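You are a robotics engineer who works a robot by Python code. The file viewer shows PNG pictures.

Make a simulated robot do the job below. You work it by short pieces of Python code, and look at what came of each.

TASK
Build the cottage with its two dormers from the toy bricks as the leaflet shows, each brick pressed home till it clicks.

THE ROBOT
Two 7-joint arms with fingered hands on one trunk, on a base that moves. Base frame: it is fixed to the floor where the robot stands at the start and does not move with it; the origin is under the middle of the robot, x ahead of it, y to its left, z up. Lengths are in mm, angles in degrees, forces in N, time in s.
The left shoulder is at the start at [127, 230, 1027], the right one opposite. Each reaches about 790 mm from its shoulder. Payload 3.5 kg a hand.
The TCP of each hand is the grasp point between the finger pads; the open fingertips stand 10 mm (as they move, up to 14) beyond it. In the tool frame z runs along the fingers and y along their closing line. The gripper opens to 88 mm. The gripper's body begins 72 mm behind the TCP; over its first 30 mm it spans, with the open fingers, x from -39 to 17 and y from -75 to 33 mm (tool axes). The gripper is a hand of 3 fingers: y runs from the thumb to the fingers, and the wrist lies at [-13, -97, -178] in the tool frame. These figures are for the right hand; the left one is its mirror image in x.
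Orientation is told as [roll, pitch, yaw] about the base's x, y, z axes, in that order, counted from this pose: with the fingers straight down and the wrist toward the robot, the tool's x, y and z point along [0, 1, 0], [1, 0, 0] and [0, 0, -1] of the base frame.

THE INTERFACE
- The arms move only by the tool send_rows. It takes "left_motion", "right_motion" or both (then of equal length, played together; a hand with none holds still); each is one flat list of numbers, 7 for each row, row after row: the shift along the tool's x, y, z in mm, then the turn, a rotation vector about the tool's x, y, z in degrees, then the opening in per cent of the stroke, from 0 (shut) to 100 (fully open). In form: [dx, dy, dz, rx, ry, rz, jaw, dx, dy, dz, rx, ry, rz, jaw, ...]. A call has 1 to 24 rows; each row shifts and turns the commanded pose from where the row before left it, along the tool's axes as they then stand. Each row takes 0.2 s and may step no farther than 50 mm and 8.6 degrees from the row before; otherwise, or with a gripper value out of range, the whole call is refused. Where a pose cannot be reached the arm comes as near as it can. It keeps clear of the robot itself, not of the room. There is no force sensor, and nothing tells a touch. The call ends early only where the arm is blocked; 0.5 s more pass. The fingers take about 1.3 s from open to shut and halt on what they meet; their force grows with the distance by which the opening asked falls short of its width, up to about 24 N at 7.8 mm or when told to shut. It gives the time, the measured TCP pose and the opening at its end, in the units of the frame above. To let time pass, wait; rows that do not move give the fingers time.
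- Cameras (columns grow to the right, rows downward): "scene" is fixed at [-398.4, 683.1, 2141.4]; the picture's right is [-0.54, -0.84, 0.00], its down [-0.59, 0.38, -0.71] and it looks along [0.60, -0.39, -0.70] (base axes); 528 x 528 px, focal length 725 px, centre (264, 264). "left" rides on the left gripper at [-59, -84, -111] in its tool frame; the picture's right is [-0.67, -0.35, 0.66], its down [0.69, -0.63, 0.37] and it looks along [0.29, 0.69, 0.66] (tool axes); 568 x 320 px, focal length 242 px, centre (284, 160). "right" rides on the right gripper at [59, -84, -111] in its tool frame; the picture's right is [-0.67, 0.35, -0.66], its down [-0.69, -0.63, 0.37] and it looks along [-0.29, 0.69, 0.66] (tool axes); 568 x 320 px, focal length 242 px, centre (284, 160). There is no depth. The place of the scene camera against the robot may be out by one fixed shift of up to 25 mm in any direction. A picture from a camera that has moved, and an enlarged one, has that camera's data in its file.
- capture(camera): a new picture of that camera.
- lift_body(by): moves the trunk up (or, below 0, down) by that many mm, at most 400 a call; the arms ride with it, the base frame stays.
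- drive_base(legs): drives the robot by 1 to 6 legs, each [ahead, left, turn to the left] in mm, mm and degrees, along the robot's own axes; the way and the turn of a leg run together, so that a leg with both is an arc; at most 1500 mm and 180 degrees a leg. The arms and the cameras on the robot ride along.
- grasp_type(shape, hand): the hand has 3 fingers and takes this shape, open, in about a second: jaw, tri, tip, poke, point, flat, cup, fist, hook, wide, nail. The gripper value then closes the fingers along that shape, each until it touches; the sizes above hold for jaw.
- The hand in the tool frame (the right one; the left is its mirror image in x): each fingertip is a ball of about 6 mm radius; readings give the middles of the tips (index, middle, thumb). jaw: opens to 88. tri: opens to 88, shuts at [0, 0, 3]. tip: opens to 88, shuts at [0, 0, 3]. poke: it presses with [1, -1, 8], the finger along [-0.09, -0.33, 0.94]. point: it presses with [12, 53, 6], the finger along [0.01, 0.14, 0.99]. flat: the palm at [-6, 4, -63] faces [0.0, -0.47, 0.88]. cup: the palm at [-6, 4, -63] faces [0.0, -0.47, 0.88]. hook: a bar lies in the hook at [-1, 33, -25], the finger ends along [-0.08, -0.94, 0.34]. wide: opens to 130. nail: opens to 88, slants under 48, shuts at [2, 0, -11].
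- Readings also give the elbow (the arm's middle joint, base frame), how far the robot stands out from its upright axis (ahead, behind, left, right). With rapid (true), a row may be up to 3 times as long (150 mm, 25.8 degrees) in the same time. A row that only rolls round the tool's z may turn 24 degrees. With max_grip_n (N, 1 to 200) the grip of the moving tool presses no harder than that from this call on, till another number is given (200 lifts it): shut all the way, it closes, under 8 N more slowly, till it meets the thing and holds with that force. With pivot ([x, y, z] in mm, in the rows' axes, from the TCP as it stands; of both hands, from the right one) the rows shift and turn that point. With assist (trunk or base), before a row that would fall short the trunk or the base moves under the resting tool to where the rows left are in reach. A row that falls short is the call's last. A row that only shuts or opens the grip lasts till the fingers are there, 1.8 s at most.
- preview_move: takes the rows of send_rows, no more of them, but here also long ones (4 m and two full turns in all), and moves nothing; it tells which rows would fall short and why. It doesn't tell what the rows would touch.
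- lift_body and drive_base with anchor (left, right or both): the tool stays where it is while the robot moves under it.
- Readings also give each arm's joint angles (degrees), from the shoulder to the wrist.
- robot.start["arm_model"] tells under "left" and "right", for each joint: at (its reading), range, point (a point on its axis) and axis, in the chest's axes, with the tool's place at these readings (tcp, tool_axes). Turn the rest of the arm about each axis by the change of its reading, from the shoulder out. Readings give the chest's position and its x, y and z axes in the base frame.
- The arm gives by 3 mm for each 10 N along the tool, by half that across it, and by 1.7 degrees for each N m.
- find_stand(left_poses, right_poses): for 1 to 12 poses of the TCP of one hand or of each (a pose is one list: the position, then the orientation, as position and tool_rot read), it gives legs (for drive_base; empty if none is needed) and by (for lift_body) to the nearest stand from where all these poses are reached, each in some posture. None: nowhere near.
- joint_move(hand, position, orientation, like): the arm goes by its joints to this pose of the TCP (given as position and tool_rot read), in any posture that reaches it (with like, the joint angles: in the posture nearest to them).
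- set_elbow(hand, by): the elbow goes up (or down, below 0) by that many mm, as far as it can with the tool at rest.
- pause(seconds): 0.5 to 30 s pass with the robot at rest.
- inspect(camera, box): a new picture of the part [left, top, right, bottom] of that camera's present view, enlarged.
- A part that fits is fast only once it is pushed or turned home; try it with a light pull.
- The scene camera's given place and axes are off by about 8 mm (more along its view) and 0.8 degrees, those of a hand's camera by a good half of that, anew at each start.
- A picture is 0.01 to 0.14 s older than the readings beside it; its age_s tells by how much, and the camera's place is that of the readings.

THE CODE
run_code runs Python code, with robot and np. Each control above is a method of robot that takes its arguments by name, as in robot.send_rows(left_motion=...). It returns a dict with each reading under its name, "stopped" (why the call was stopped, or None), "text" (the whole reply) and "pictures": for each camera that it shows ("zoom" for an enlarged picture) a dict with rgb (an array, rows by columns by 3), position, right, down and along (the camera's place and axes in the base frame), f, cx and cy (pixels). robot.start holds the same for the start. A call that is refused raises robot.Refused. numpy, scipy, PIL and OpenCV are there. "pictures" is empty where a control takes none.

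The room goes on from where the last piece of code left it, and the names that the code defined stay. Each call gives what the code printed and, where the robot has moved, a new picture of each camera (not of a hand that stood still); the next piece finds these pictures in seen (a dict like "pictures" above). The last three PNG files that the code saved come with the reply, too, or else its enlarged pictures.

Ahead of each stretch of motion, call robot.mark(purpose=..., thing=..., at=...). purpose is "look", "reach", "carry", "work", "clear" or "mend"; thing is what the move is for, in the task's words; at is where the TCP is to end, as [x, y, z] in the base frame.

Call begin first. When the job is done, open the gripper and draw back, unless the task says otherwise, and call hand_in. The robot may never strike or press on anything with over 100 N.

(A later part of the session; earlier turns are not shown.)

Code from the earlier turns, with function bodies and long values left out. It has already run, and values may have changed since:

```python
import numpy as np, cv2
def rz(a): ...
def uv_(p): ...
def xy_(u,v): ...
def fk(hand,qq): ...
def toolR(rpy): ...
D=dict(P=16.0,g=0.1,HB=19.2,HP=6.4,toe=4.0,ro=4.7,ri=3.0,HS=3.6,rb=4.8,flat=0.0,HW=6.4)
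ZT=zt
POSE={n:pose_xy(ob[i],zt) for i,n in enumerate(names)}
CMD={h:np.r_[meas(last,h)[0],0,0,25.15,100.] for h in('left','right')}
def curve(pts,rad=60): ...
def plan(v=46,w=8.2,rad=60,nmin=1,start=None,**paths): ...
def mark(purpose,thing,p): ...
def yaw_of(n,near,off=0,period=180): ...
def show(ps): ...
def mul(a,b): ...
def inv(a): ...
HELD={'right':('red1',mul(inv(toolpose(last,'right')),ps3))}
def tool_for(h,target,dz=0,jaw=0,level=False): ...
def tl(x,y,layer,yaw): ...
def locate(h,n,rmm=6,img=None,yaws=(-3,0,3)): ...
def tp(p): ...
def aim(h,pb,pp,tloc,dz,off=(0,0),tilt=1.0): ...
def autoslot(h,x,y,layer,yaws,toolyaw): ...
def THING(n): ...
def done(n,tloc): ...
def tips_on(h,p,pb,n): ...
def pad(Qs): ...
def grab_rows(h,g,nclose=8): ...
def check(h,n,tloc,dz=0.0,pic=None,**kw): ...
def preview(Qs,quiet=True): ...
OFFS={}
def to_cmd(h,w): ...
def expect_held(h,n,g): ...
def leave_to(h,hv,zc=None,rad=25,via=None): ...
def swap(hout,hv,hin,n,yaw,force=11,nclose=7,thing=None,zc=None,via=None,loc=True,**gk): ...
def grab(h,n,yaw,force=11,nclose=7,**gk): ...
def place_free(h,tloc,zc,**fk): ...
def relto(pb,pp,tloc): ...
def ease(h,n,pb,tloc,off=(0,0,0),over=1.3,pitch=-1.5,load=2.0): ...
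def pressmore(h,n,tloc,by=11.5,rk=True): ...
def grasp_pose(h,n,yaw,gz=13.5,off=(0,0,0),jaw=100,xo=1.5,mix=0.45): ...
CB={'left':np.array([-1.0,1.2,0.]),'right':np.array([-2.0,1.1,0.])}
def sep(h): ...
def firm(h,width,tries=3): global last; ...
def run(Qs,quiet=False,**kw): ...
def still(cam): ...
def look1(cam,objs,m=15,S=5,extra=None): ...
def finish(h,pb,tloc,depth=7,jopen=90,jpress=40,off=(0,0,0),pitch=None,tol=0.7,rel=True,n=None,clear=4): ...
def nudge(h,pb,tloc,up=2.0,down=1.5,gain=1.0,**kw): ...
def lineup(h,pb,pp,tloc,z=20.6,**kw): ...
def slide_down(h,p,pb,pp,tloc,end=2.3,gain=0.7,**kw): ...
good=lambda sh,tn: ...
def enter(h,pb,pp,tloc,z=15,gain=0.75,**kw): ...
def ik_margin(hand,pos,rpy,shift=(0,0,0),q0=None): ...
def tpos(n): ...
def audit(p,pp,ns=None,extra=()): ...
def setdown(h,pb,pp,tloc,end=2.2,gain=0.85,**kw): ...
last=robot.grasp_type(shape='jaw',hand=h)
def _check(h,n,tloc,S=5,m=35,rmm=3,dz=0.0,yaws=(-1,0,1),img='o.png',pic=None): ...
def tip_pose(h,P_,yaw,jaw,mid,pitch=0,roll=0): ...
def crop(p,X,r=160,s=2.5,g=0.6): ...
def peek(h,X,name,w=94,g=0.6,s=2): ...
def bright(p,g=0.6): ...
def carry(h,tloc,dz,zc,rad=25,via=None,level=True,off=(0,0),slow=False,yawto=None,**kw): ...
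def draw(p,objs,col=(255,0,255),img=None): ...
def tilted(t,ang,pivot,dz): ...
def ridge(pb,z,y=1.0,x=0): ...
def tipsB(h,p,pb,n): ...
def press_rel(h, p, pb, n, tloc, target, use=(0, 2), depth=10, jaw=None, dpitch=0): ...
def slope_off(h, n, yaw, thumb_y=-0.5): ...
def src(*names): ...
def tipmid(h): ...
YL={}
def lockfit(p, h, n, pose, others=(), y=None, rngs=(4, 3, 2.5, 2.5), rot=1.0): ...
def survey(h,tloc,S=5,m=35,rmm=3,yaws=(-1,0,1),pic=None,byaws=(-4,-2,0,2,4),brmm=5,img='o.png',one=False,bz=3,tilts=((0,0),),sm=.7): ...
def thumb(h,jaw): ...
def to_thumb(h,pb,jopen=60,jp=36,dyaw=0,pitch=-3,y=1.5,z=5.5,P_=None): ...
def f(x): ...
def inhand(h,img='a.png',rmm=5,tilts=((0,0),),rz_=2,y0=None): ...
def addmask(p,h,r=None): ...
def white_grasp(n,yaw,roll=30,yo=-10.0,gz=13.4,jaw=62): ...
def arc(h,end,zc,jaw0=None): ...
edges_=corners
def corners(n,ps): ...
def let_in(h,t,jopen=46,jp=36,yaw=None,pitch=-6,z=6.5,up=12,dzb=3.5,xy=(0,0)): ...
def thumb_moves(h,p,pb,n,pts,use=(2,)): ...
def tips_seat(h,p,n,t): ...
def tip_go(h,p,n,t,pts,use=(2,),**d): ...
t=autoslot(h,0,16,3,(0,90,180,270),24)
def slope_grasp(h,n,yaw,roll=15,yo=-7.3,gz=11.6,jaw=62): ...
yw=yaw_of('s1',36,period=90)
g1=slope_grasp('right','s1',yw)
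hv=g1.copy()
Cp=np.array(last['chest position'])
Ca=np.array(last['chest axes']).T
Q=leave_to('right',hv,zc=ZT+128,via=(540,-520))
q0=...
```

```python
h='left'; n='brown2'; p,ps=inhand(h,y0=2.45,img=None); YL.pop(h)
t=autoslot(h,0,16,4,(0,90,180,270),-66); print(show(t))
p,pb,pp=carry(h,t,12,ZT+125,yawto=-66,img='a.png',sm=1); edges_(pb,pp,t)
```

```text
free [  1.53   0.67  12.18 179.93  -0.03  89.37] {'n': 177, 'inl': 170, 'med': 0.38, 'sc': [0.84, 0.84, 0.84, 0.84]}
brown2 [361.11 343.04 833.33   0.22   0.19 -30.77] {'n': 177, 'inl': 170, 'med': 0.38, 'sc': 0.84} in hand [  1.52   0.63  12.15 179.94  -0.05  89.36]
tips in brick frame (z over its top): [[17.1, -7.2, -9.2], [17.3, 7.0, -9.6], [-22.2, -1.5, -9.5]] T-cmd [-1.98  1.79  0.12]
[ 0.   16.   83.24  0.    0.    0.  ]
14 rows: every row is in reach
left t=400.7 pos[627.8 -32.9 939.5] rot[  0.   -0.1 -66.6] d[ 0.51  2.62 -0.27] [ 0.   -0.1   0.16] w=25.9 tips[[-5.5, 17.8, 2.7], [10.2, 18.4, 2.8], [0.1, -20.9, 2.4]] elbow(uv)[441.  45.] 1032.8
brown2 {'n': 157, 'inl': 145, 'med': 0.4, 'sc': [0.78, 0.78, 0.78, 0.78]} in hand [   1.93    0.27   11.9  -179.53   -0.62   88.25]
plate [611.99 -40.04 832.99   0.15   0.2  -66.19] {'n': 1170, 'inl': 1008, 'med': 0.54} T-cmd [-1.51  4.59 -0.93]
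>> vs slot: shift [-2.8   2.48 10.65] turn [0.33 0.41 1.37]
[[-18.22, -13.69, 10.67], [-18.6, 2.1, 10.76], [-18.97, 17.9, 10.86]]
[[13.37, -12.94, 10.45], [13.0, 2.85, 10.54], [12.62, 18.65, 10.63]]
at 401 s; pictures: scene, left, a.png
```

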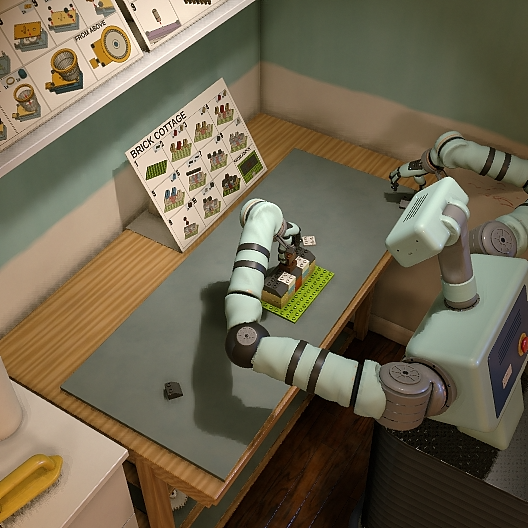

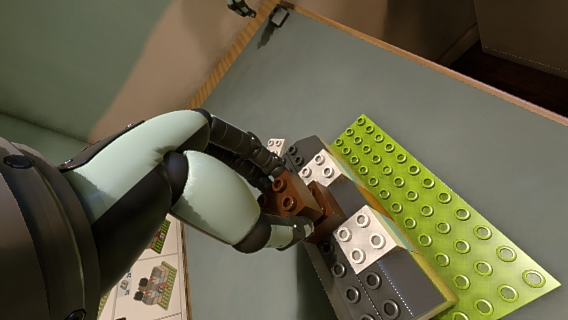

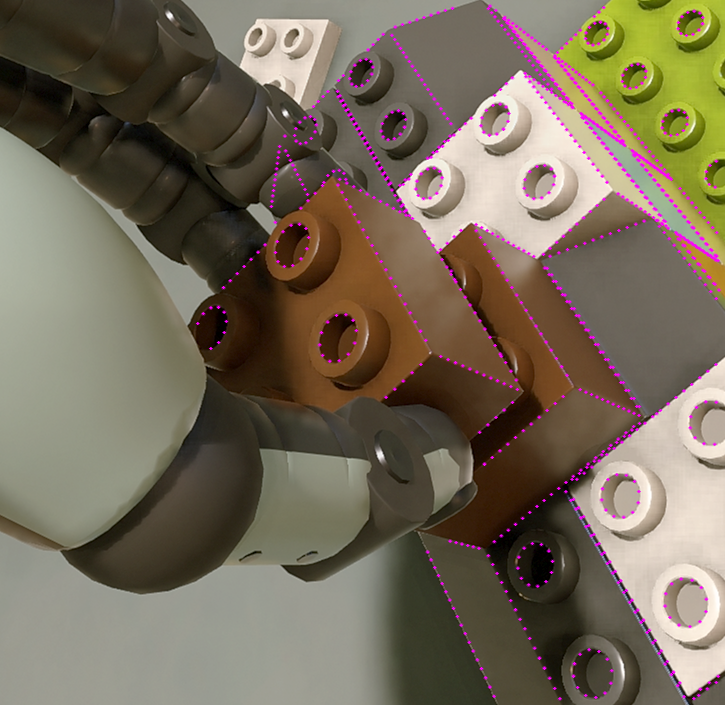

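```python
mark('carry',THING(n),aim(h,pb,pp,t,3))
run({h:np.array([aim(h,pb,pp,t,z,off=o,tilt=0.5) for z,o in((9,(-1.0,0.9)),(7.2,(-0.2,0.2)),(5.9,(-0.1,0.1)))])},quiet=True)
p,pb,pp=survey(h,t,rmm=3,one=True,brmm=2,byaws=(-1,0,1),bz=2,img='a.png',sm=.7); sh,tn=relto(pb,pp,t)
```

```text
brown2 {'n': 157, 'inl': 148, 'med': 0.41, 'sc': [0.77, 0.77, 0.77, 0.77]} in hand [   2.07    0.2    11.82 -179.77   -0.92   88.77]
plate [612.21 -40.31 831.92   0.03   0.21 -66.22] {'n': 1121, 'inl': 948, 'med': 0.55} T-cmd [-0.91  3.21 -2.69]
>> vs slot: shift [ 0.91 -0.06  5.32] turn [ 0.04  0.78 -0.65]
at 403 s; pictures: scene, left, a.png
```

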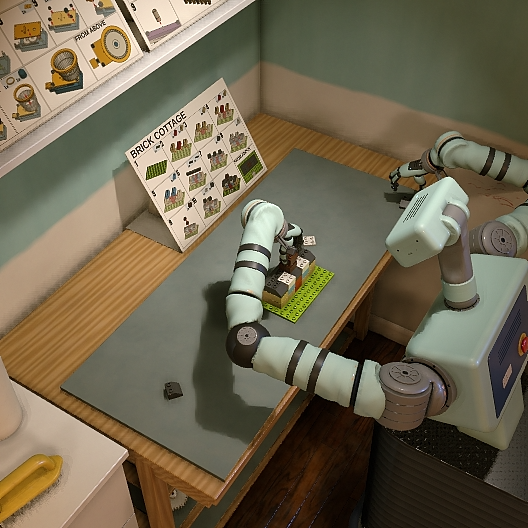

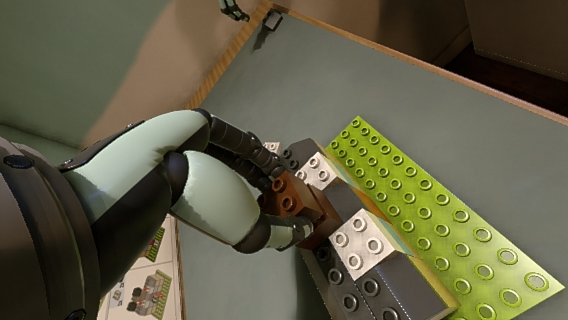

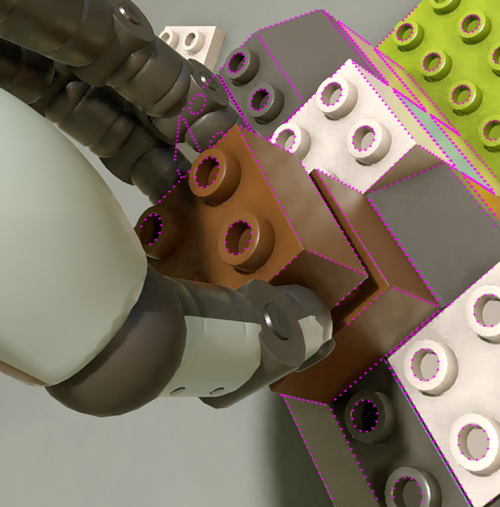

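```python
run({h:np.array([aim(h,pb,pp,t,z,off=(0.15,0),tilt=0.3) for z in(5.4,4.4,2.8)])},quiet=True)
p,pb,pp=survey(h,t,rmm=3,one=True,brmm=2,byaws=(-1,0,1),bz=2,img='b.png',sm=.7); sh,tn=relto(pb,pp,t)
if np.abs(sh[:2]).max()<0.7 and sh[2]<4.4:
    OFFS[h][2]=1.8
    to_thumb(h,pb,jopen=55,jp=32,dyaw=0,pitch=-3,P_=pb[1]+[0,0,D['HB']+6+6.5])
    p,pb,sh,tn=check(h,n,t,dz=3,img='a.png'); print(tips_seat(h,p,n,t).round(1),tp(p)[1]-CMD[h][:3])
```

```text
brown2 {'n': 153, 'inl': 140, 'med': 0.41, 'sc': [0.75, 0.75, 0.75, 0.75]} in hand [   2.48    0.37   11.65 -178.65   -0.98   89.04]
plate [611.17 -41.64 833.13   0.02   0.24 -66.26] {'n': 1107, 'inl': 916, 'med': 0.55} T-cmd [-3.67  1.86 -0.1 ]
>> vs slot: shift [-0.32 -1.22  4.36] turn [ 1.02  0.2  -0.41]
at 404 s; pictures: scene, b.png
```

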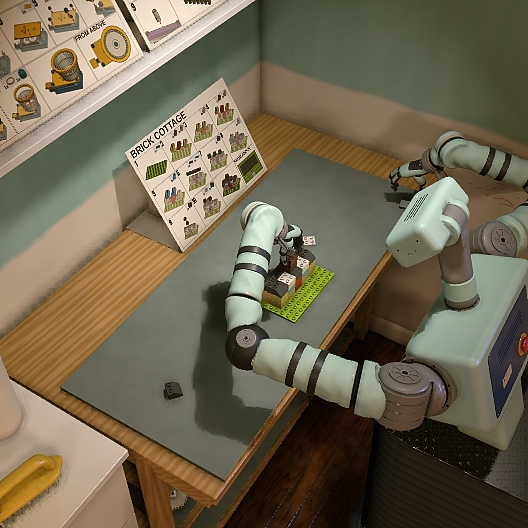

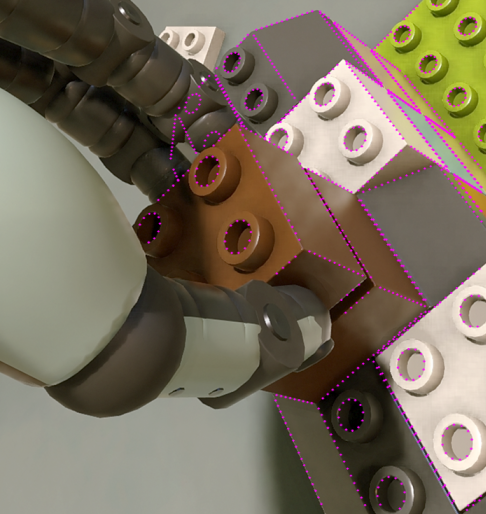

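```python
ex,ey=pp[0][:,0],pp[0][:,1]
q=CMD[h].copy(); q[:3]+=0.3*ex+1.2*ey+[0,0,0.9]
run({h:np.array([q])},quiet=True)
p,pb,pp=survey(h,t,rmm=3,one=True,brmm=2,byaws=(-1,0,1),bz=2,img='b.png',sm=.7); sh,tn=relto(pb,pp,t)
if np.abs(sh[:2]).max()<0.7 and sh[2]<4.8:
    OFFS[h][2]=1.8
    to_thumb(h,pb,jopen=55,jp=32,dyaw=0,pitch=-3,P_=pb[1]+[0,0,D['HB']+6+6.5])
    p,pb,sh,tn=check(h,n,t,dz=3,img='a.png'); print(tips_seat(h,p,n,t).round(1),tp(p)[1]-CMD[h][:3])
```

```text
brown2 {'n': 156, 'inl': 146, 'med': 0.44, 'sc': [0.76, 0.76, 0.76, 0.76]} in hand [  1.92   0.14  11.84 179.65  -1.14  88.6 ]
plate [611.99 -40.08 831.83   0.09   0.24 -66.23] {'n': 1122, 'inl': 929, 'med': 0.56} T-cmd [-2.67  3.73 -2.4 ]
>> vs slot: shift [-0.46 -0.16  4.05] turn [-0.73  0.39  0.08]
plate [612.78 -38.91 833.41   0.21   0.55 -66.19] {'n': 1013, 'inl': 843, 'med': 0.52}
>> brown2 {'n': 208, 'inl': 177, 'med': 0.43, 'sc': [0.77, 0.77, 0.77, 0.77]} vs slot: shift [0.19 0.16 2.92] turn [-1.58  0.08 -0.33]
[[40.9 -4.  16.6]
 [41.1  9.5 17.5]
 [-1.   1.2 15.7]] [-0.81  4.11  0.21]
at 407 s; pictures: scene, left, b.png, a.png
```

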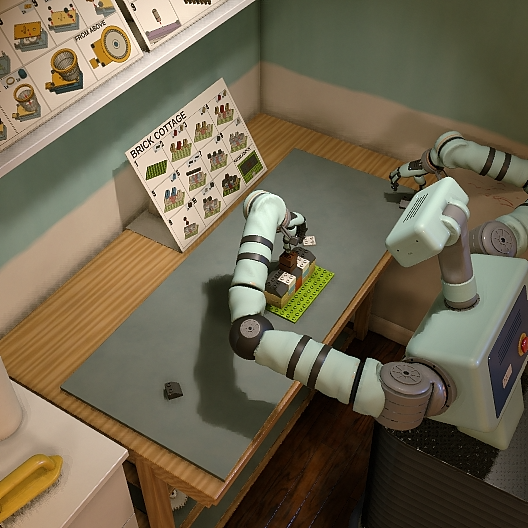

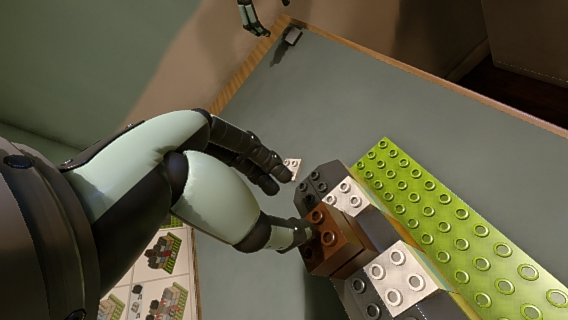

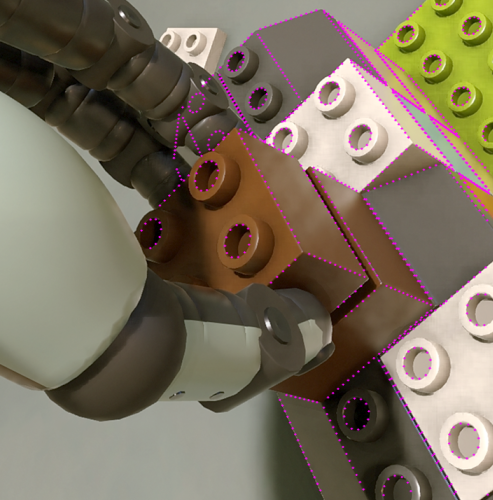

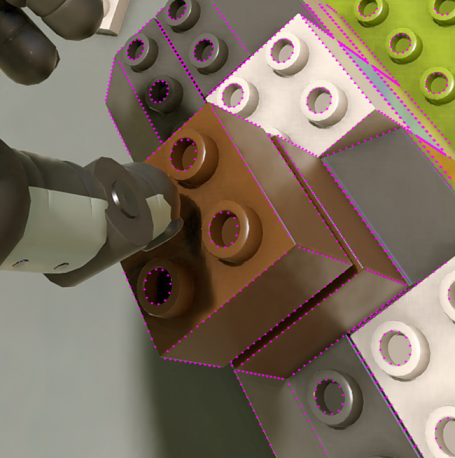

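```python
mark('work',THING(n),CMD[h]-[0,0,18,0,0,0,0])
tip_go(h,p,n,t,[(-1,1,12.8),(-1,0.8,9),(-1,0.8,5),(-1,0.8,1.3),(-1,0.8,-2.3)])
p,pb,sh,tn=check(h,n,t,dz=0.5,img='a.png'); print(tips_seat(h,p,n,t).round(1),tp(p)[1]-CMD[h][:3])
X=mul(POSE['plate'],tl(-16,10,3,0))[1]+[0,0,12]; peek(h,X,'b.png')
```

```text
plate [613.06 -41.13 833.41   0.3    0.28 -66.29] {'n': 935, 'inl': 778, 'med': 0.56}
>> brown2 {'n': 149, 'inl': 113, 'med': 0.35, 'sc': [0.73, 0.73, 0.73, 0.73]} vs slot: shift [ 0.45  0.34 -0.69] turn [-0.25 -0.03 -0.19]
[[40.7 -6.5  6.6]
 [41.4  7.6  6.6]
 [ 0.1  0.7  5.2]] [-2.05  1.27  7.56]
at 408 s; pictures: scene, left, a.png, b.png
```

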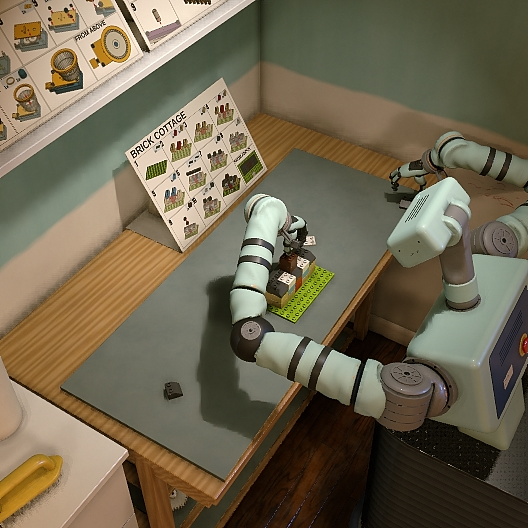

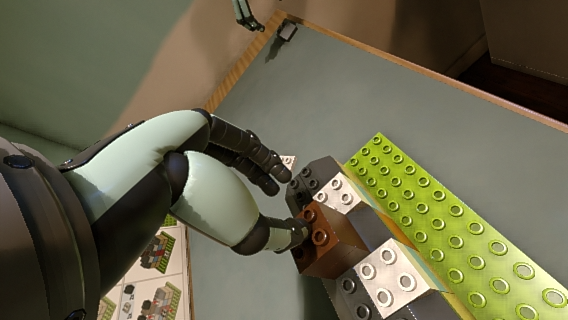

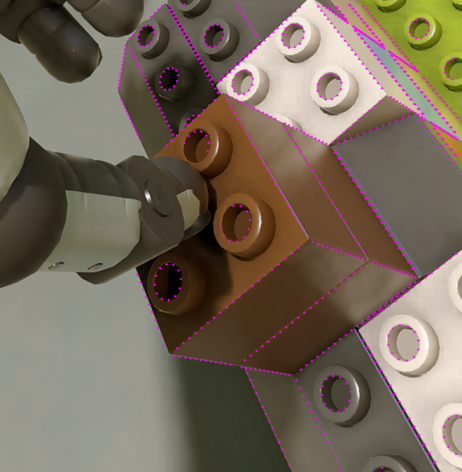

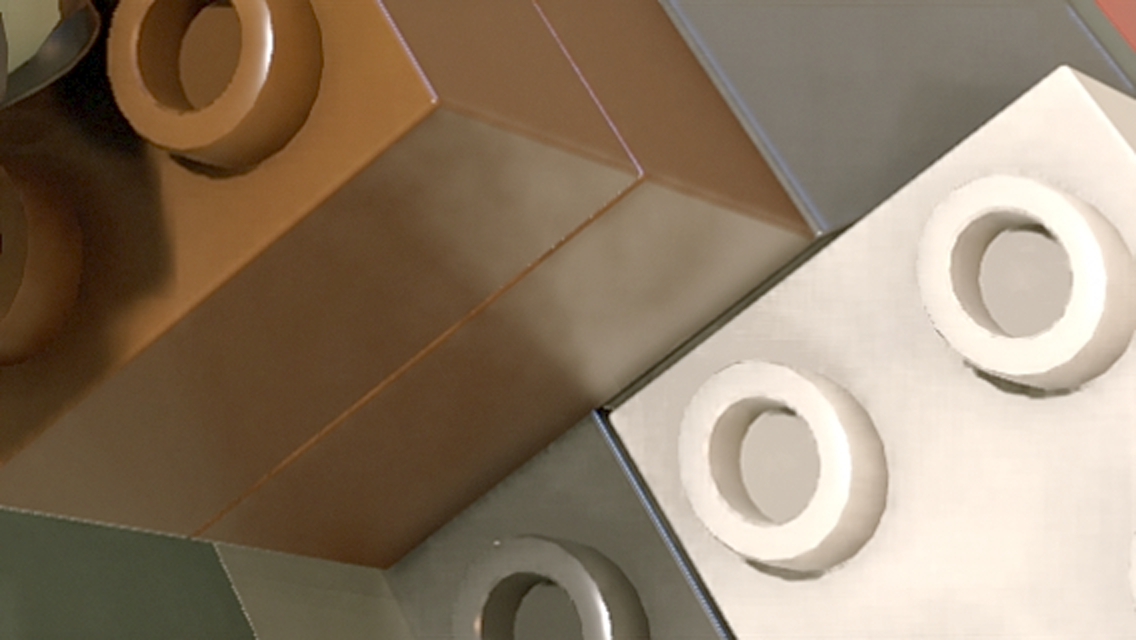

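```python
done('brown2',t); OFFS['left']=np.array([1.8,-3.0,1.0])
locate('right','s1',img='a.png'); print(OFFS['right'],CMD['right'])
yw=yaw_of('s1',36,period=90); g1=slope_grasp('right','s1',yw,yo=-7.3,gz=12.6); print(g1)
Rg=toolR(g1[3:6])
for nm,v in(('index',[5,16.5,3.2]),('middle',[-9.4,16.5,3.8]),('thumb',[.3,-22.5,2.5])):
    X=g1[:3]-OFFS['right']+Rg@v; print(nm,(POSE['s1'][0].T@(X-POSE['s1'][1])).round(1))
g5=slope_grasp('left','s5',yaw_of('s5',-13,period=90),gz=12.6); hv=g5.copy(); hv[2]+=52; print(hv,ik_margin('left',g5[:3],g5[3:6])[:3])
Ql=leave_to('left',hv,zc=ZT+145); Qs=pad({'left':Ql,'right':grab_rows('right',g1,5)}); r=preview(Qs); print(Ql[::2].round(0))
```

```text
s1 was [ 701.78 -484.05  832.68    0.      0.   -144.04] seen [ 701.1  -483.61  831.12    0.      0.   -144.17] {'n': 204, 'inl': 181, 'med': 0.52}
[ 1.46 -5.36  4.11] [ 698.58 -482.1   897.95  -15.      0.     35.96   62.  ]
[ 698.47 -482.87  847.36  -15.      0.     35.83   62.  ]
index [-16.8 -11.3   7.7]
middle [-16.8   2.7  10.9]
thumb [22.2 -7.   9.6]
[499.7  342.11 897.83  15.     0.   -13.08  62.  ] (np.float64(0.00083353372873995), np.float64(36.14526847816818), 4)
12 rows: every row is in reach
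[[637. -56. 959.   0.  -1. -67.  43.]
 [611.  19. 971.   3.   0. -56.  54.]
 [582. 103. 963.   7.   0. -43.  56.]
 [553. 188. 956.  10.   0. -30.  59.]
 [524. 272. 948.  14.   0. -18.  61.]
 [503. 332. 910.  15.   0. -13.  62.]]
at 408 s; pictures: scene, a.png
```

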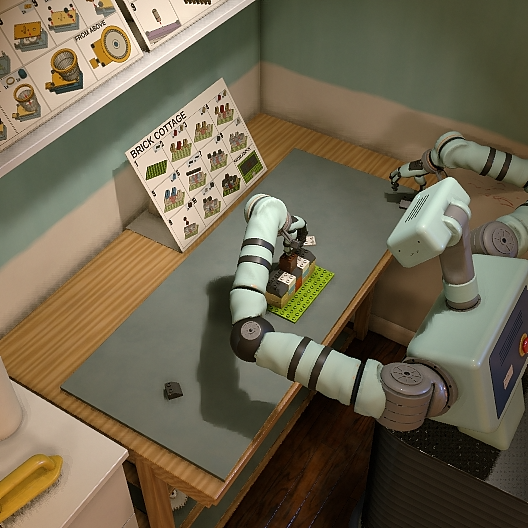

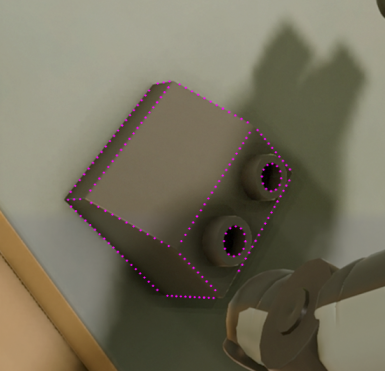

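```python
expect_held('right','s1',g1); mark('reach',THING('s1'),g1); run(Qs,max_grip_n=11); p,ps=inhand('right',y0=0.6,img='a.png')
```

```text
left t=411.6 pos[500.7 342.6 898.1] rot[ 14.9   0.  -13.1] d[1.   0.49 0.27] [-0.1   0.   -0.02] w=55.8 tips[[-4.4, 32.7, 4.0], [8.9, 33.4, 3.9], [0.5, -32.9, 2.8]] elbow(uv)[248. 269.] 1066.4
right t=411.6 pos[ 699.2 -478.1  845.4] rot[-14.5   0.3  36.2] d[ 0.73  4.77 -1.96] [0.5  0.3  0.37] w=26.1 tips[[5.0, 18.3, 3.7], [-9.0, 17.5, 3.4], [0.0, -22.1, 1.8]] elbow(uv)[  40. -764.] 1043.4
free [ -2.4   -2.15  12.37 165.18   1.2  -88.74] {'n': 83, 'inl': 72, 'med': 0.42, 'sc': [0.62, 0.62, 0.62, 0.62]}
s1 [ 700.23 -484.49  833.34    0.03   -0.94 -145.  ] {'n': 84, 'inl': 74, 'med': 0.47, 'sc': 0.59} in hand [ -2.71  -1.52  13.07 165.25   0.66 -88.94]
tips in brick frame (z over its top): [[-19.6, -10.3, -11.5], [-19.0, 3.2, -7.6], [20.8, -5.1, -8.6]] T-cmd [-0.43  4.15 -2.08]
at 412 s; pictures: scene, right, left, a.png
```

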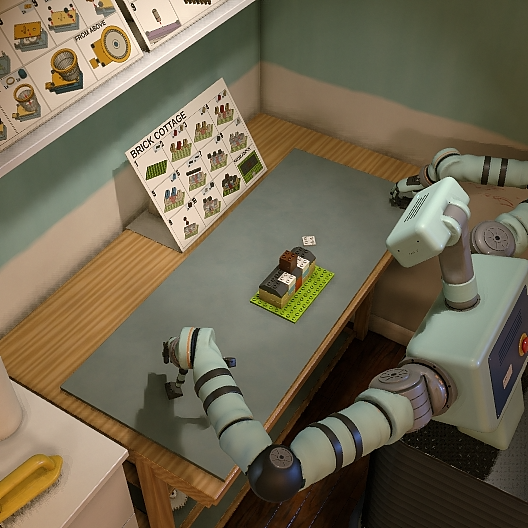

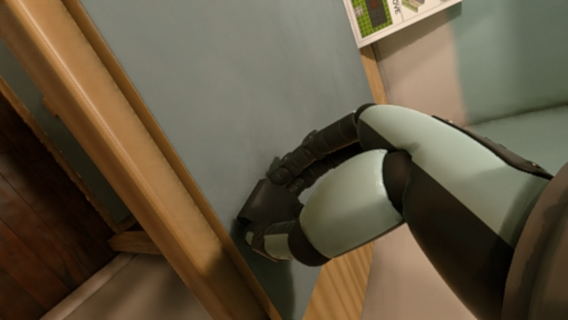

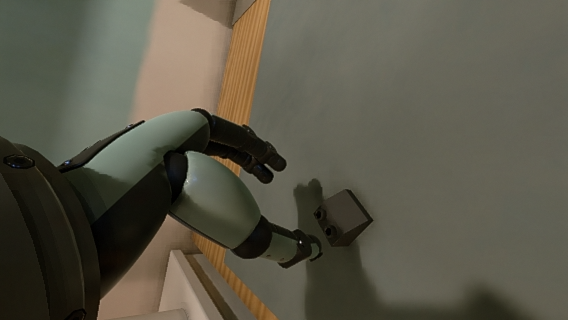

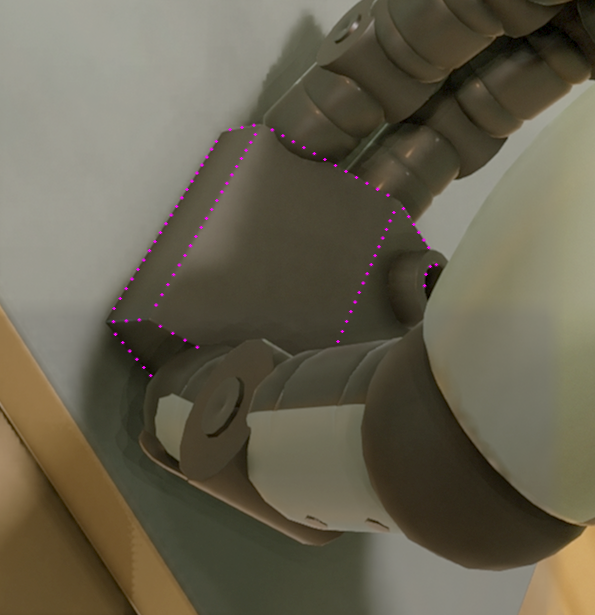

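```python
def carry_front(h,t,dz,off,yfront=-50,zc=ZT+95,yawto=None,via=None,go=True,**kw):
    POSE['plate']=(rz(show(POSE['plate'])[5]),np.r_[POSE['plate'][1][:2],ZT])
    def at(o,z):
        v=tool_for(h,mul(POSE['plate'],(t[0],t[1]+[o[0],o[1],0])),dz=z); v[:3]-=CB[h]; v[5]+=360*np.round((yawto-v[5])/360); return v
    hv=at(off,dz); c=at((off[0]*1.2,yfront),dz+8); a=CMD[h].copy(); a[2]=zc
    pts=[a,c,hv]
    if via is not None:
        b=(a+c)/2; b[:2]=xy_(*via); pts=[a]+list(curve([a,b,c],400)[1:-1])+[c,hv]
    Qs=plan(**{h:pts},rad=25,v=42); r=preview(Qs)
    for q in Qs[h]:
        b=mul(inv(POSE['plate']),mul((toolR(q[3:6]),q[:3]+CB[h]),HELD[h][1])); print(np.round(b[1]).astype(int).tolist(),round(q[5]),end='; ')
    if not go or 'every row is in reach' not in r['text']: return
    mark('carry',THING(HELD[h][0]),hv); run(Qs)
    return survey(h,t,rmm=5,one=True,**kw)
h='right'; n='s1'; t=tl(-32,0,3,0)
carry_front(h,t,12,(-5,-8),yawto=114,go=False)
```

```text
16 rows: every row is in reach
[442, -99, 21] 36; [442, -99, 61] 36; [414, -96, 82] 41; [374, -92, 82] 47; [334, -87, 82] 54; [294, -83, 82] 60; [254, -79, 83] 67; [214, -75, 83] 74; [173, -71, 83] 80; [133, -67, 83] 87; [93, -62, 83] 94; [52, -59, 84] 100; [12, -55, 84] 107; [-28, -48, 83] 113; [-37, -22, 79] 115; [-37, -8, 76] 115;
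at 412 s; pictures: scene
```

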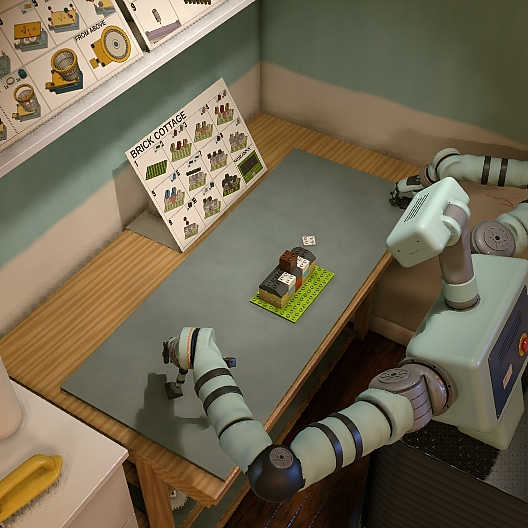

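```python
p,pb,pp=carry_front(h,t,12,(-6,-9),yawto=114,img='a.png',sm=1); edges_(pb,pp,t); tips_on(h,p,pb,n)
```

```text
16 rows: every row is in reach
[442, -99, 21] 36; [442, -99, 61] 36; [414, -96, 82] 41; [374, -92, 82] 47; [334, -87, 82] 54; [294, -83, 82] 60; [254, -79, 83] 67; [213, -75, 83] 74; [173, -71, 83] 80; [133, -67, 83] 87; [92, -63, 83] 93; [52, -59, 84] 100; [12, -55, 84] 107; [-28, -49, 83] 113; [-38, -23, 79] 115; [-38, -9, 76] 115; right t=416.0 pos[584.1 -10.3 920.3] rot[-14.3  -0.7 115.1] d[ 0.06  3.36 -1.88] [ 0.46 -0.33  0.2 ] w=26.6 tips[[5.7, 18.0, 2.8], [-10.1, 18.8, 2.5], [0.3, -21.7, 3.1]] elbow(uv)[ 382. -625.] 1134.2
free [ -2.98  -1.31  13.1  165.05  -0.17 -89.31] 0.74 [0.72, 0.71]
s1 {'n': 90, 'inl': 76, 'med': 0.21, 'sc': 0.72} in hand [ -3.05  -1.06  13.32 164.92  -0.5  -89.43]
plate [612.91 -42.01 832.25  -0.33  -0.12 -66.25] {'n': 633, 'inl': 502, 'med': 0.53} T-cmd [-0.65  1.44 -3.63]
>> vs slot: shift [-6.21 -9.21 10.1 ] turn [-0.57  1.28  0.96]
[[-21.74, -25.27, 10.61], [-22.0, -9.47, 10.46], [-22.27, 6.33, 10.3]]
[[9.85, -24.74, 9.91], [9.58, -8.94, 9.75], [9.32, 6.85, 9.6]]
tips in brick frame (z over its top): [[-19.1, -11.3, -11.0], [-20.0, 3.9, -6.6], [20.6, -5.7, -9.5]] T-cmd [-0.65  1.44 -3.63]
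at 416 s; pictures: scene, right, a.png
```

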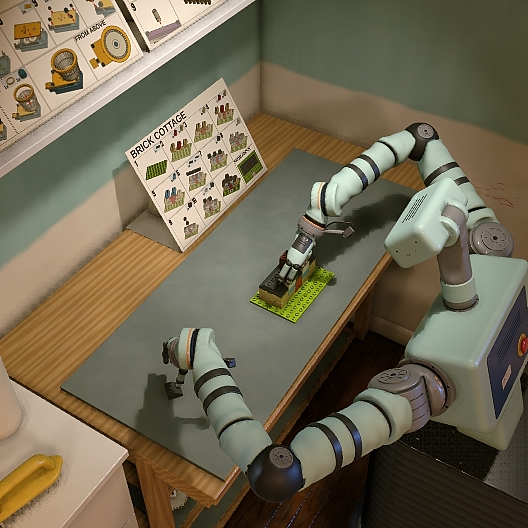

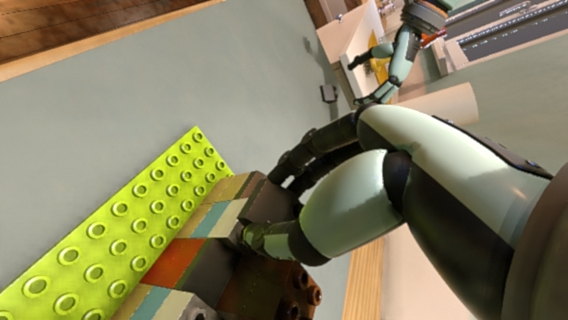

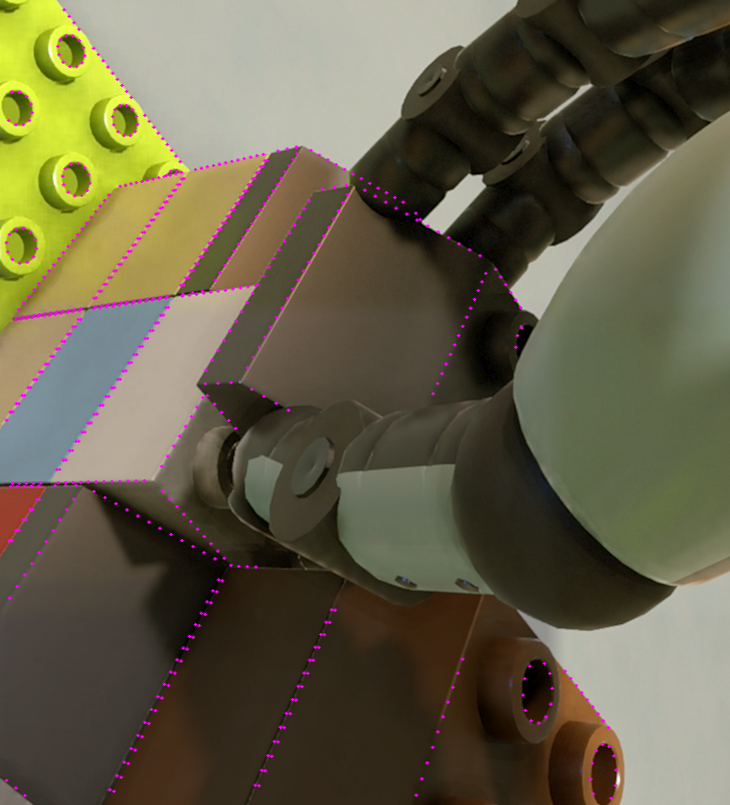

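```python
mark('carry',THING(n),aim(h,pb,pp,t,3))
run({h:np.array([aim(h,pb,pp,t,z,off=o,tilt=0.5) for z,o in((8.8,(-3.5,-6)),(7.4,(-1.6,-3.2)),(6.4,(-1.1,-2.3)))])},quiet=True)
p,pb,pp=survey(h,t,rmm=3,one=True,brmm=2,byaws=(-1,0,1),bz=2,img='a.png',sm=1); sh,tn=relto(pb,pp,t); tips_on(h,p,pb,n)
```

```text
free [ -2.87  -1.29  13.08 165.01  -0.08 -89.44] 0.71 [0.71, 0.71]
s1 {'n': 88, 'inl': 78, 'med': 0.17, 'sc': 0.71} in hand [ -2.95  -0.79  13.47 164.64  -0.81 -89.72]
plate [612.65 -42.22 832.07  -0.34  -0.09 -66.31] {'n': 602, 'inl': 495, 'med': 0.51} T-cmd [-0.37  2.39 -3.16]
>> vs slot: shift [-2.21 -1.41  6.9 ] turn [-0.37  0.61  0.43]
tips in brick frame (z over its top): [[-18.9, -11.2, -11.0], [-19.1, 3.0, -7.9], [19.9, -6.4, -9.1]] T-cmd [-0.37  2.39 -3.16]
at 417 s; pictures: scene, right, a.png
```

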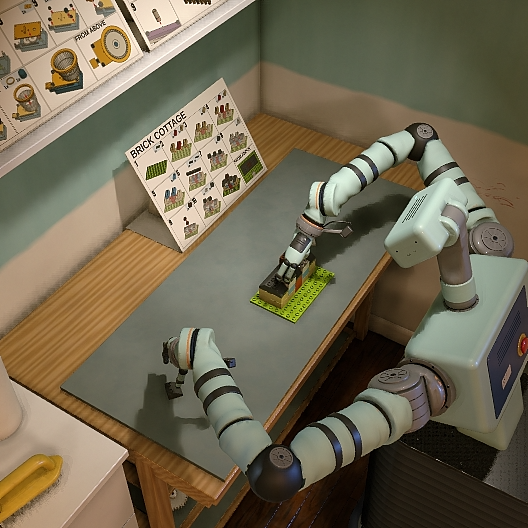

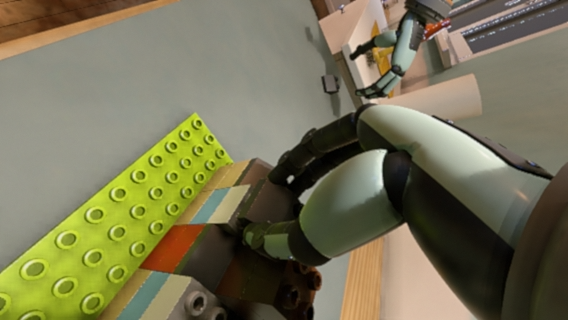

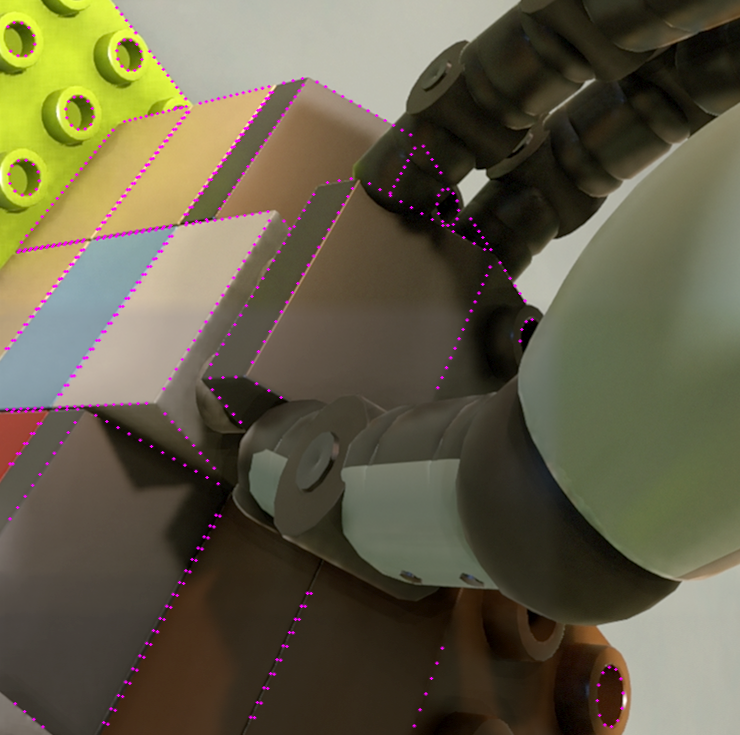

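```python
YL.pop(h); p,pb,pp=survey(h,t,rmm=2,pic=p,brmm=1.5,byaws=(-1,0,1),bz=1,img=None)
run({h:np.array([aim(h,pb,pp,t,z,off=o,tilt=0.3) for z,o in((6.2,(-0.3,-0.7)),(5.2,(-0.1,-0.5)))])},quiet=True)
p,pb,pp=survey(h,t,rmm=3,one=True,brmm=1.5,byaws=(-1,0,1),bz=1,img='a.png',sm=.8); sh,tn=relto(pb,pp,t)
```

```text
s1 {'n': 89, 'inl': 76, 'med': 0.22, 'sc': [0.71, 0.71, 0.71, 0.71]} in hand [ -2.87  -1.29  13.08 165.01  -0.08 -89.44]
plate [612.65 -42.22 832.07  -0.34  -0.08 -66.31] {'n': 602, 'inl': 494, 'med': 0.51} T-cmd [-0.37  2.39 -3.16]
>> vs slot: shift [-1.71 -1.58  7.25] turn [-0.   -0.03 -0.03]
s1 {'n': 91, 'inl': 82, 'med': 0.25, 'sc': [0.71, 0.71, 0.71, 0.7]} in hand [ -2.42  -1.06  13.22 164.42   0.23 -89.38]
plate [612.85 -41.42 832.81  -0.3   -0.05 -66.43] {'n': 597, 'inl': 482, 'med': 0.51} T-cmd [ 0.28  2.94 -2.08]
>> vs slot: shift [ 0.07 -0.62  5.27] turn [-0.59 -0.29 -0.18]
at 418 s; pictures: scene, a.png
```

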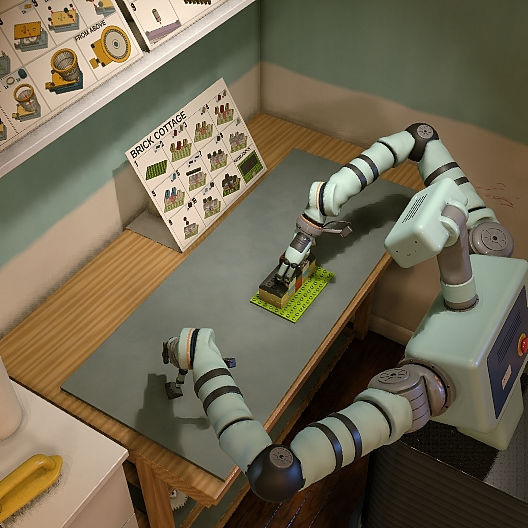

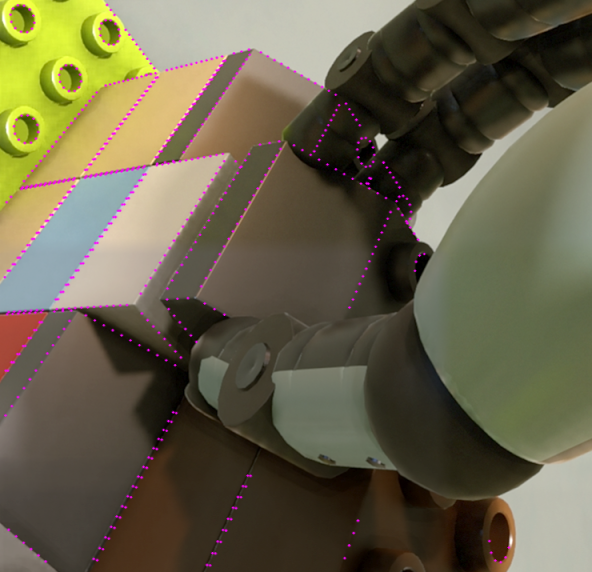

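```python
run({h:np.array([aim(h,pb,pp,t,z,off=(0,-0.3),tilt=0.0) for z in(4.2,2.9)])},quiet=True)
p,pb,pp=survey(h,t,rmm=3,one=True,brmm=1.5,byaws=(-1,0,1),bz=1,img='a.png',sm=.8); sh,tn=relto(pb,pp,t)
```

```text
s1 {'n': 88, 'inl': 76, 'med': 0.23, 'sc': [0.72, 0.72, 0.72, 0.71]} in hand [ -2.68  -0.95  13.21 165.49   0.09 -89.39]
plate [613.15 -41.67 831.3   -0.26  -0.07 -66.47] {'n': 541, 'inl': 441, 'med': 0.51} T-cmd [-0.15  2.18 -2.58]
>> vs slot: shift [ 0.1  -0.87  4.  ] turn [ 0.55 -0.17 -0.13]
at 419 s; pictures: scene, a.png
```

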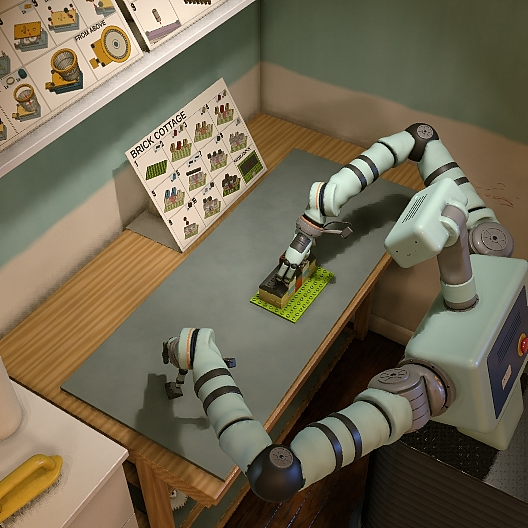

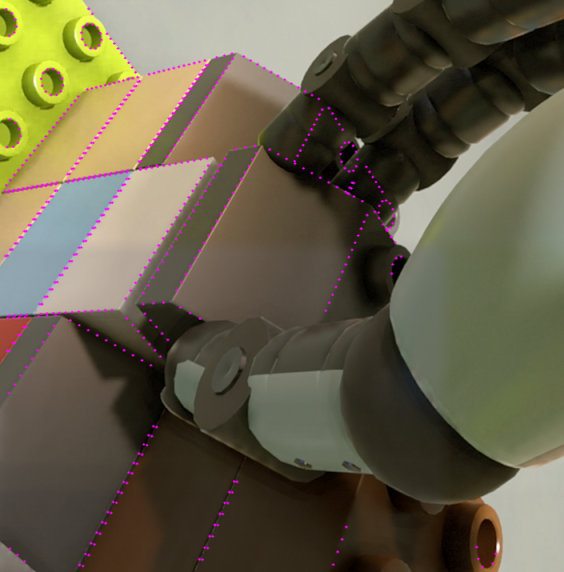

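```python
def round_to_ridge(h,t,dyaw,jopen=48,jp=32,z=7.0,y=0.5,pitch=-3,go=True):
    n=HELD[h][0]; pp=POSE['plate']; seat=mul(pp,(np.eye(3),t[1])); s=np.sign(t[1][0])   # s: side away from the chimney
    o1=CMD[h].copy(); o1[6]=jopen
    th0=mul(inv(seat),(np.eye(3),o1[:3]-OFFS[h]+toolR(o1[3:6])@thumb(h,jopen)))[1]
    zt=3.8+D['HB']+6+z
    K=np.array([th0,[th0[0],th0[1]-4,th0[2]+10],[th0[0]+2*s,-13,zt-1],[-10*s,-13.5,zt+0.5],[-2*s,-8,zt+0.5],[0,y,zt]])
    u=np.array([0,1,2,5.5,8,10.5]); N=11; Q=[]
    for k in range(1,N+1):
        P_=np.array([np.interp(min(k,10.5),u,K[:,i]) for i in range(3)]); f=np.clip((k-1.3)/(N-1.8),0,1); j=jopen+(jp-jopen)*np.clip((k-2.5)/4,0,1)
        Q.append(tip_pose(h,seat[0]@P_+seat[1],o1[5]+dyaw*f,j,thumb(h,j),pitch=o1[4]+(pitch-o1[4])*f,roll=o1[3]*(1-f)))
    Q=np.array([o1]+Q); print(th0.round(1)); r=preview({h:Q})
    if go and 'every row is in reach' in r['text']:
        HELD.pop(h); YL.pop(h,None); mark('work',THING(n),Q[-1]-[0,0,17,0,0,0,0]); run({h:Q},quiet=True)
    return Q
OFFS[h][2]=3.0
Q=round_to_ridge(h,t,-69,go=False); print(Q.round(1))
```

```text
[26.8 -6.9 14.3]
12 rows: every row is in reach
[[594.2 -16.3 914.  -15.    0.3 114.2  48. ]
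 [590.5 -17.8 924.  -15.    0.3 114.2  48. ]
 [590.3 -15.9 934.3 -13.9   0.  108.9  48. ]
 [592.2 -12.  934.9 -12.3  -0.3 101.4  46. ]
 [594.   -9.5 935.4 -10.6  -0.7  93.9  42. ]
 [595.4  -7.4 936.   -9.   -1.1  86.4  38. ]
 [597.5  -5.8 936.3  -7.4  -1.4  78.9  34. ]
 [600.8  -3.6 936.3  -5.7  -1.8  71.4  32. ]
 [604.   -0.9 936.4  -4.1  -2.1  63.9  32. ]
 [609.1  -0.3 936.3  -2.5  -2.5  56.4  32. ]
 [614.    0.1 936.2  -0.8  -2.8  48.9  32. ]
 [616.4   0.1 936.2  -0.   -3.   45.2  32. ]]
at 419 s; pictures: scene
```

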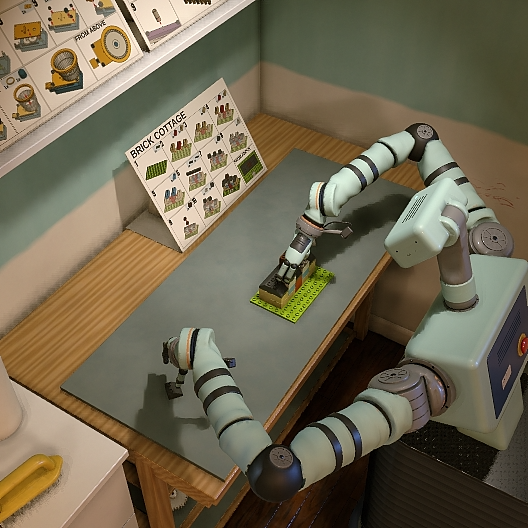

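```python
Q=round_to_ridge(h,t,-69)
p,pb,sh,tn=check(h,n,t,dz=3,img='a.png'); print(tips_seat(h,p,n,t).round(1),tp(p)[1]-CMD[h][:3])
```

```text
[26.8 -6.9 14.3]
12 rows: every row is in reach
plate [612.15 -40.39 832.15  -0.2    0.19 -66.18] {'n': 679, 'inl': 492, 'med': 0.7}
>> s1 {'n': 139, 'inl': 128, 'med': 0.25, 'sc': [0.79, 0.79, 0.79, 0.79]} vs slot: shift [ 0.1  -0.13  3.56] turn [-0.12 -0.04  0.01]
[[-19.3  37.1  16. ]
 [ -6.1  42.5  16.1]
 [  0.7   1.3  15.2]] [-0.75  3.88 -3.15]
at 422 s; pictures: scene, right, a.png
```

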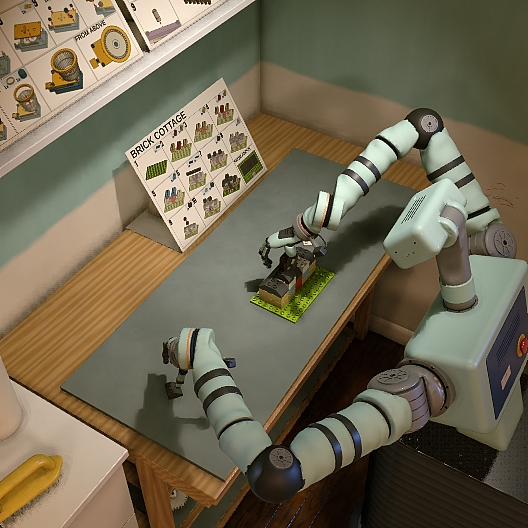

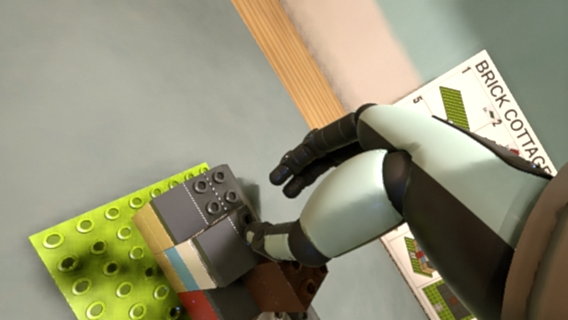

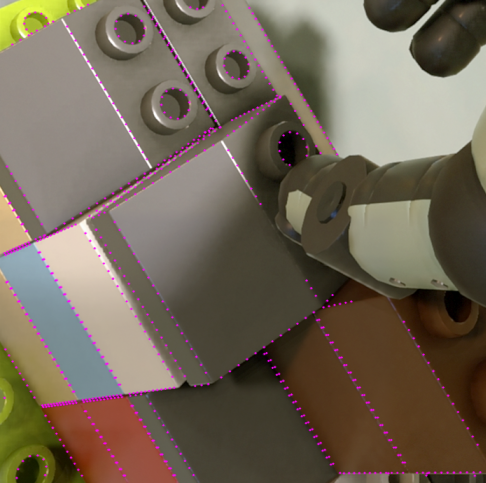

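```python
mark('work',THING(n),CMD[h]-[0,0,17,0,0,0,0])
tip_go(h,p,n,t,[(0.3,0.5,12.5),(0.3,0.2,8.8),(0.3,0,5),(0.3,0,1.3),(0.3,0,-2.2)])
p,pb,sh,tn=check(h,n,t,dz=0.5,img='a.png'); print(tips_seat(h,p,n,t).round(1),tp(p)[1]-CMD[h][:3])
X=mul(POSE['plate'],tl(-32,-16,3,0))[1]; peek(h,X,'b.png',w=130)
```

```text
plate [612.4  -41.04 832.16  -0.31   0.21 -66.15] {'n': 664, 'inl': 468, 'med': 0.66}
>> s1 {'n': 136, 'inl': 124, 'med': 0.22, 'sc': [0.81, 0.81, 0.81, 0.81]} vs slot: shift [ 0.09 -0.06 -0.13] turn [-0.41  0.44  0.05]
[[-20.   33.6   6.6]
 [ -6.8  38.9   6.7]
 [ -0.   -0.9   6.1]] [-2.54  2.67  4.9 ]
at 424 s; pictures: scene, right, a.png, b.png
```

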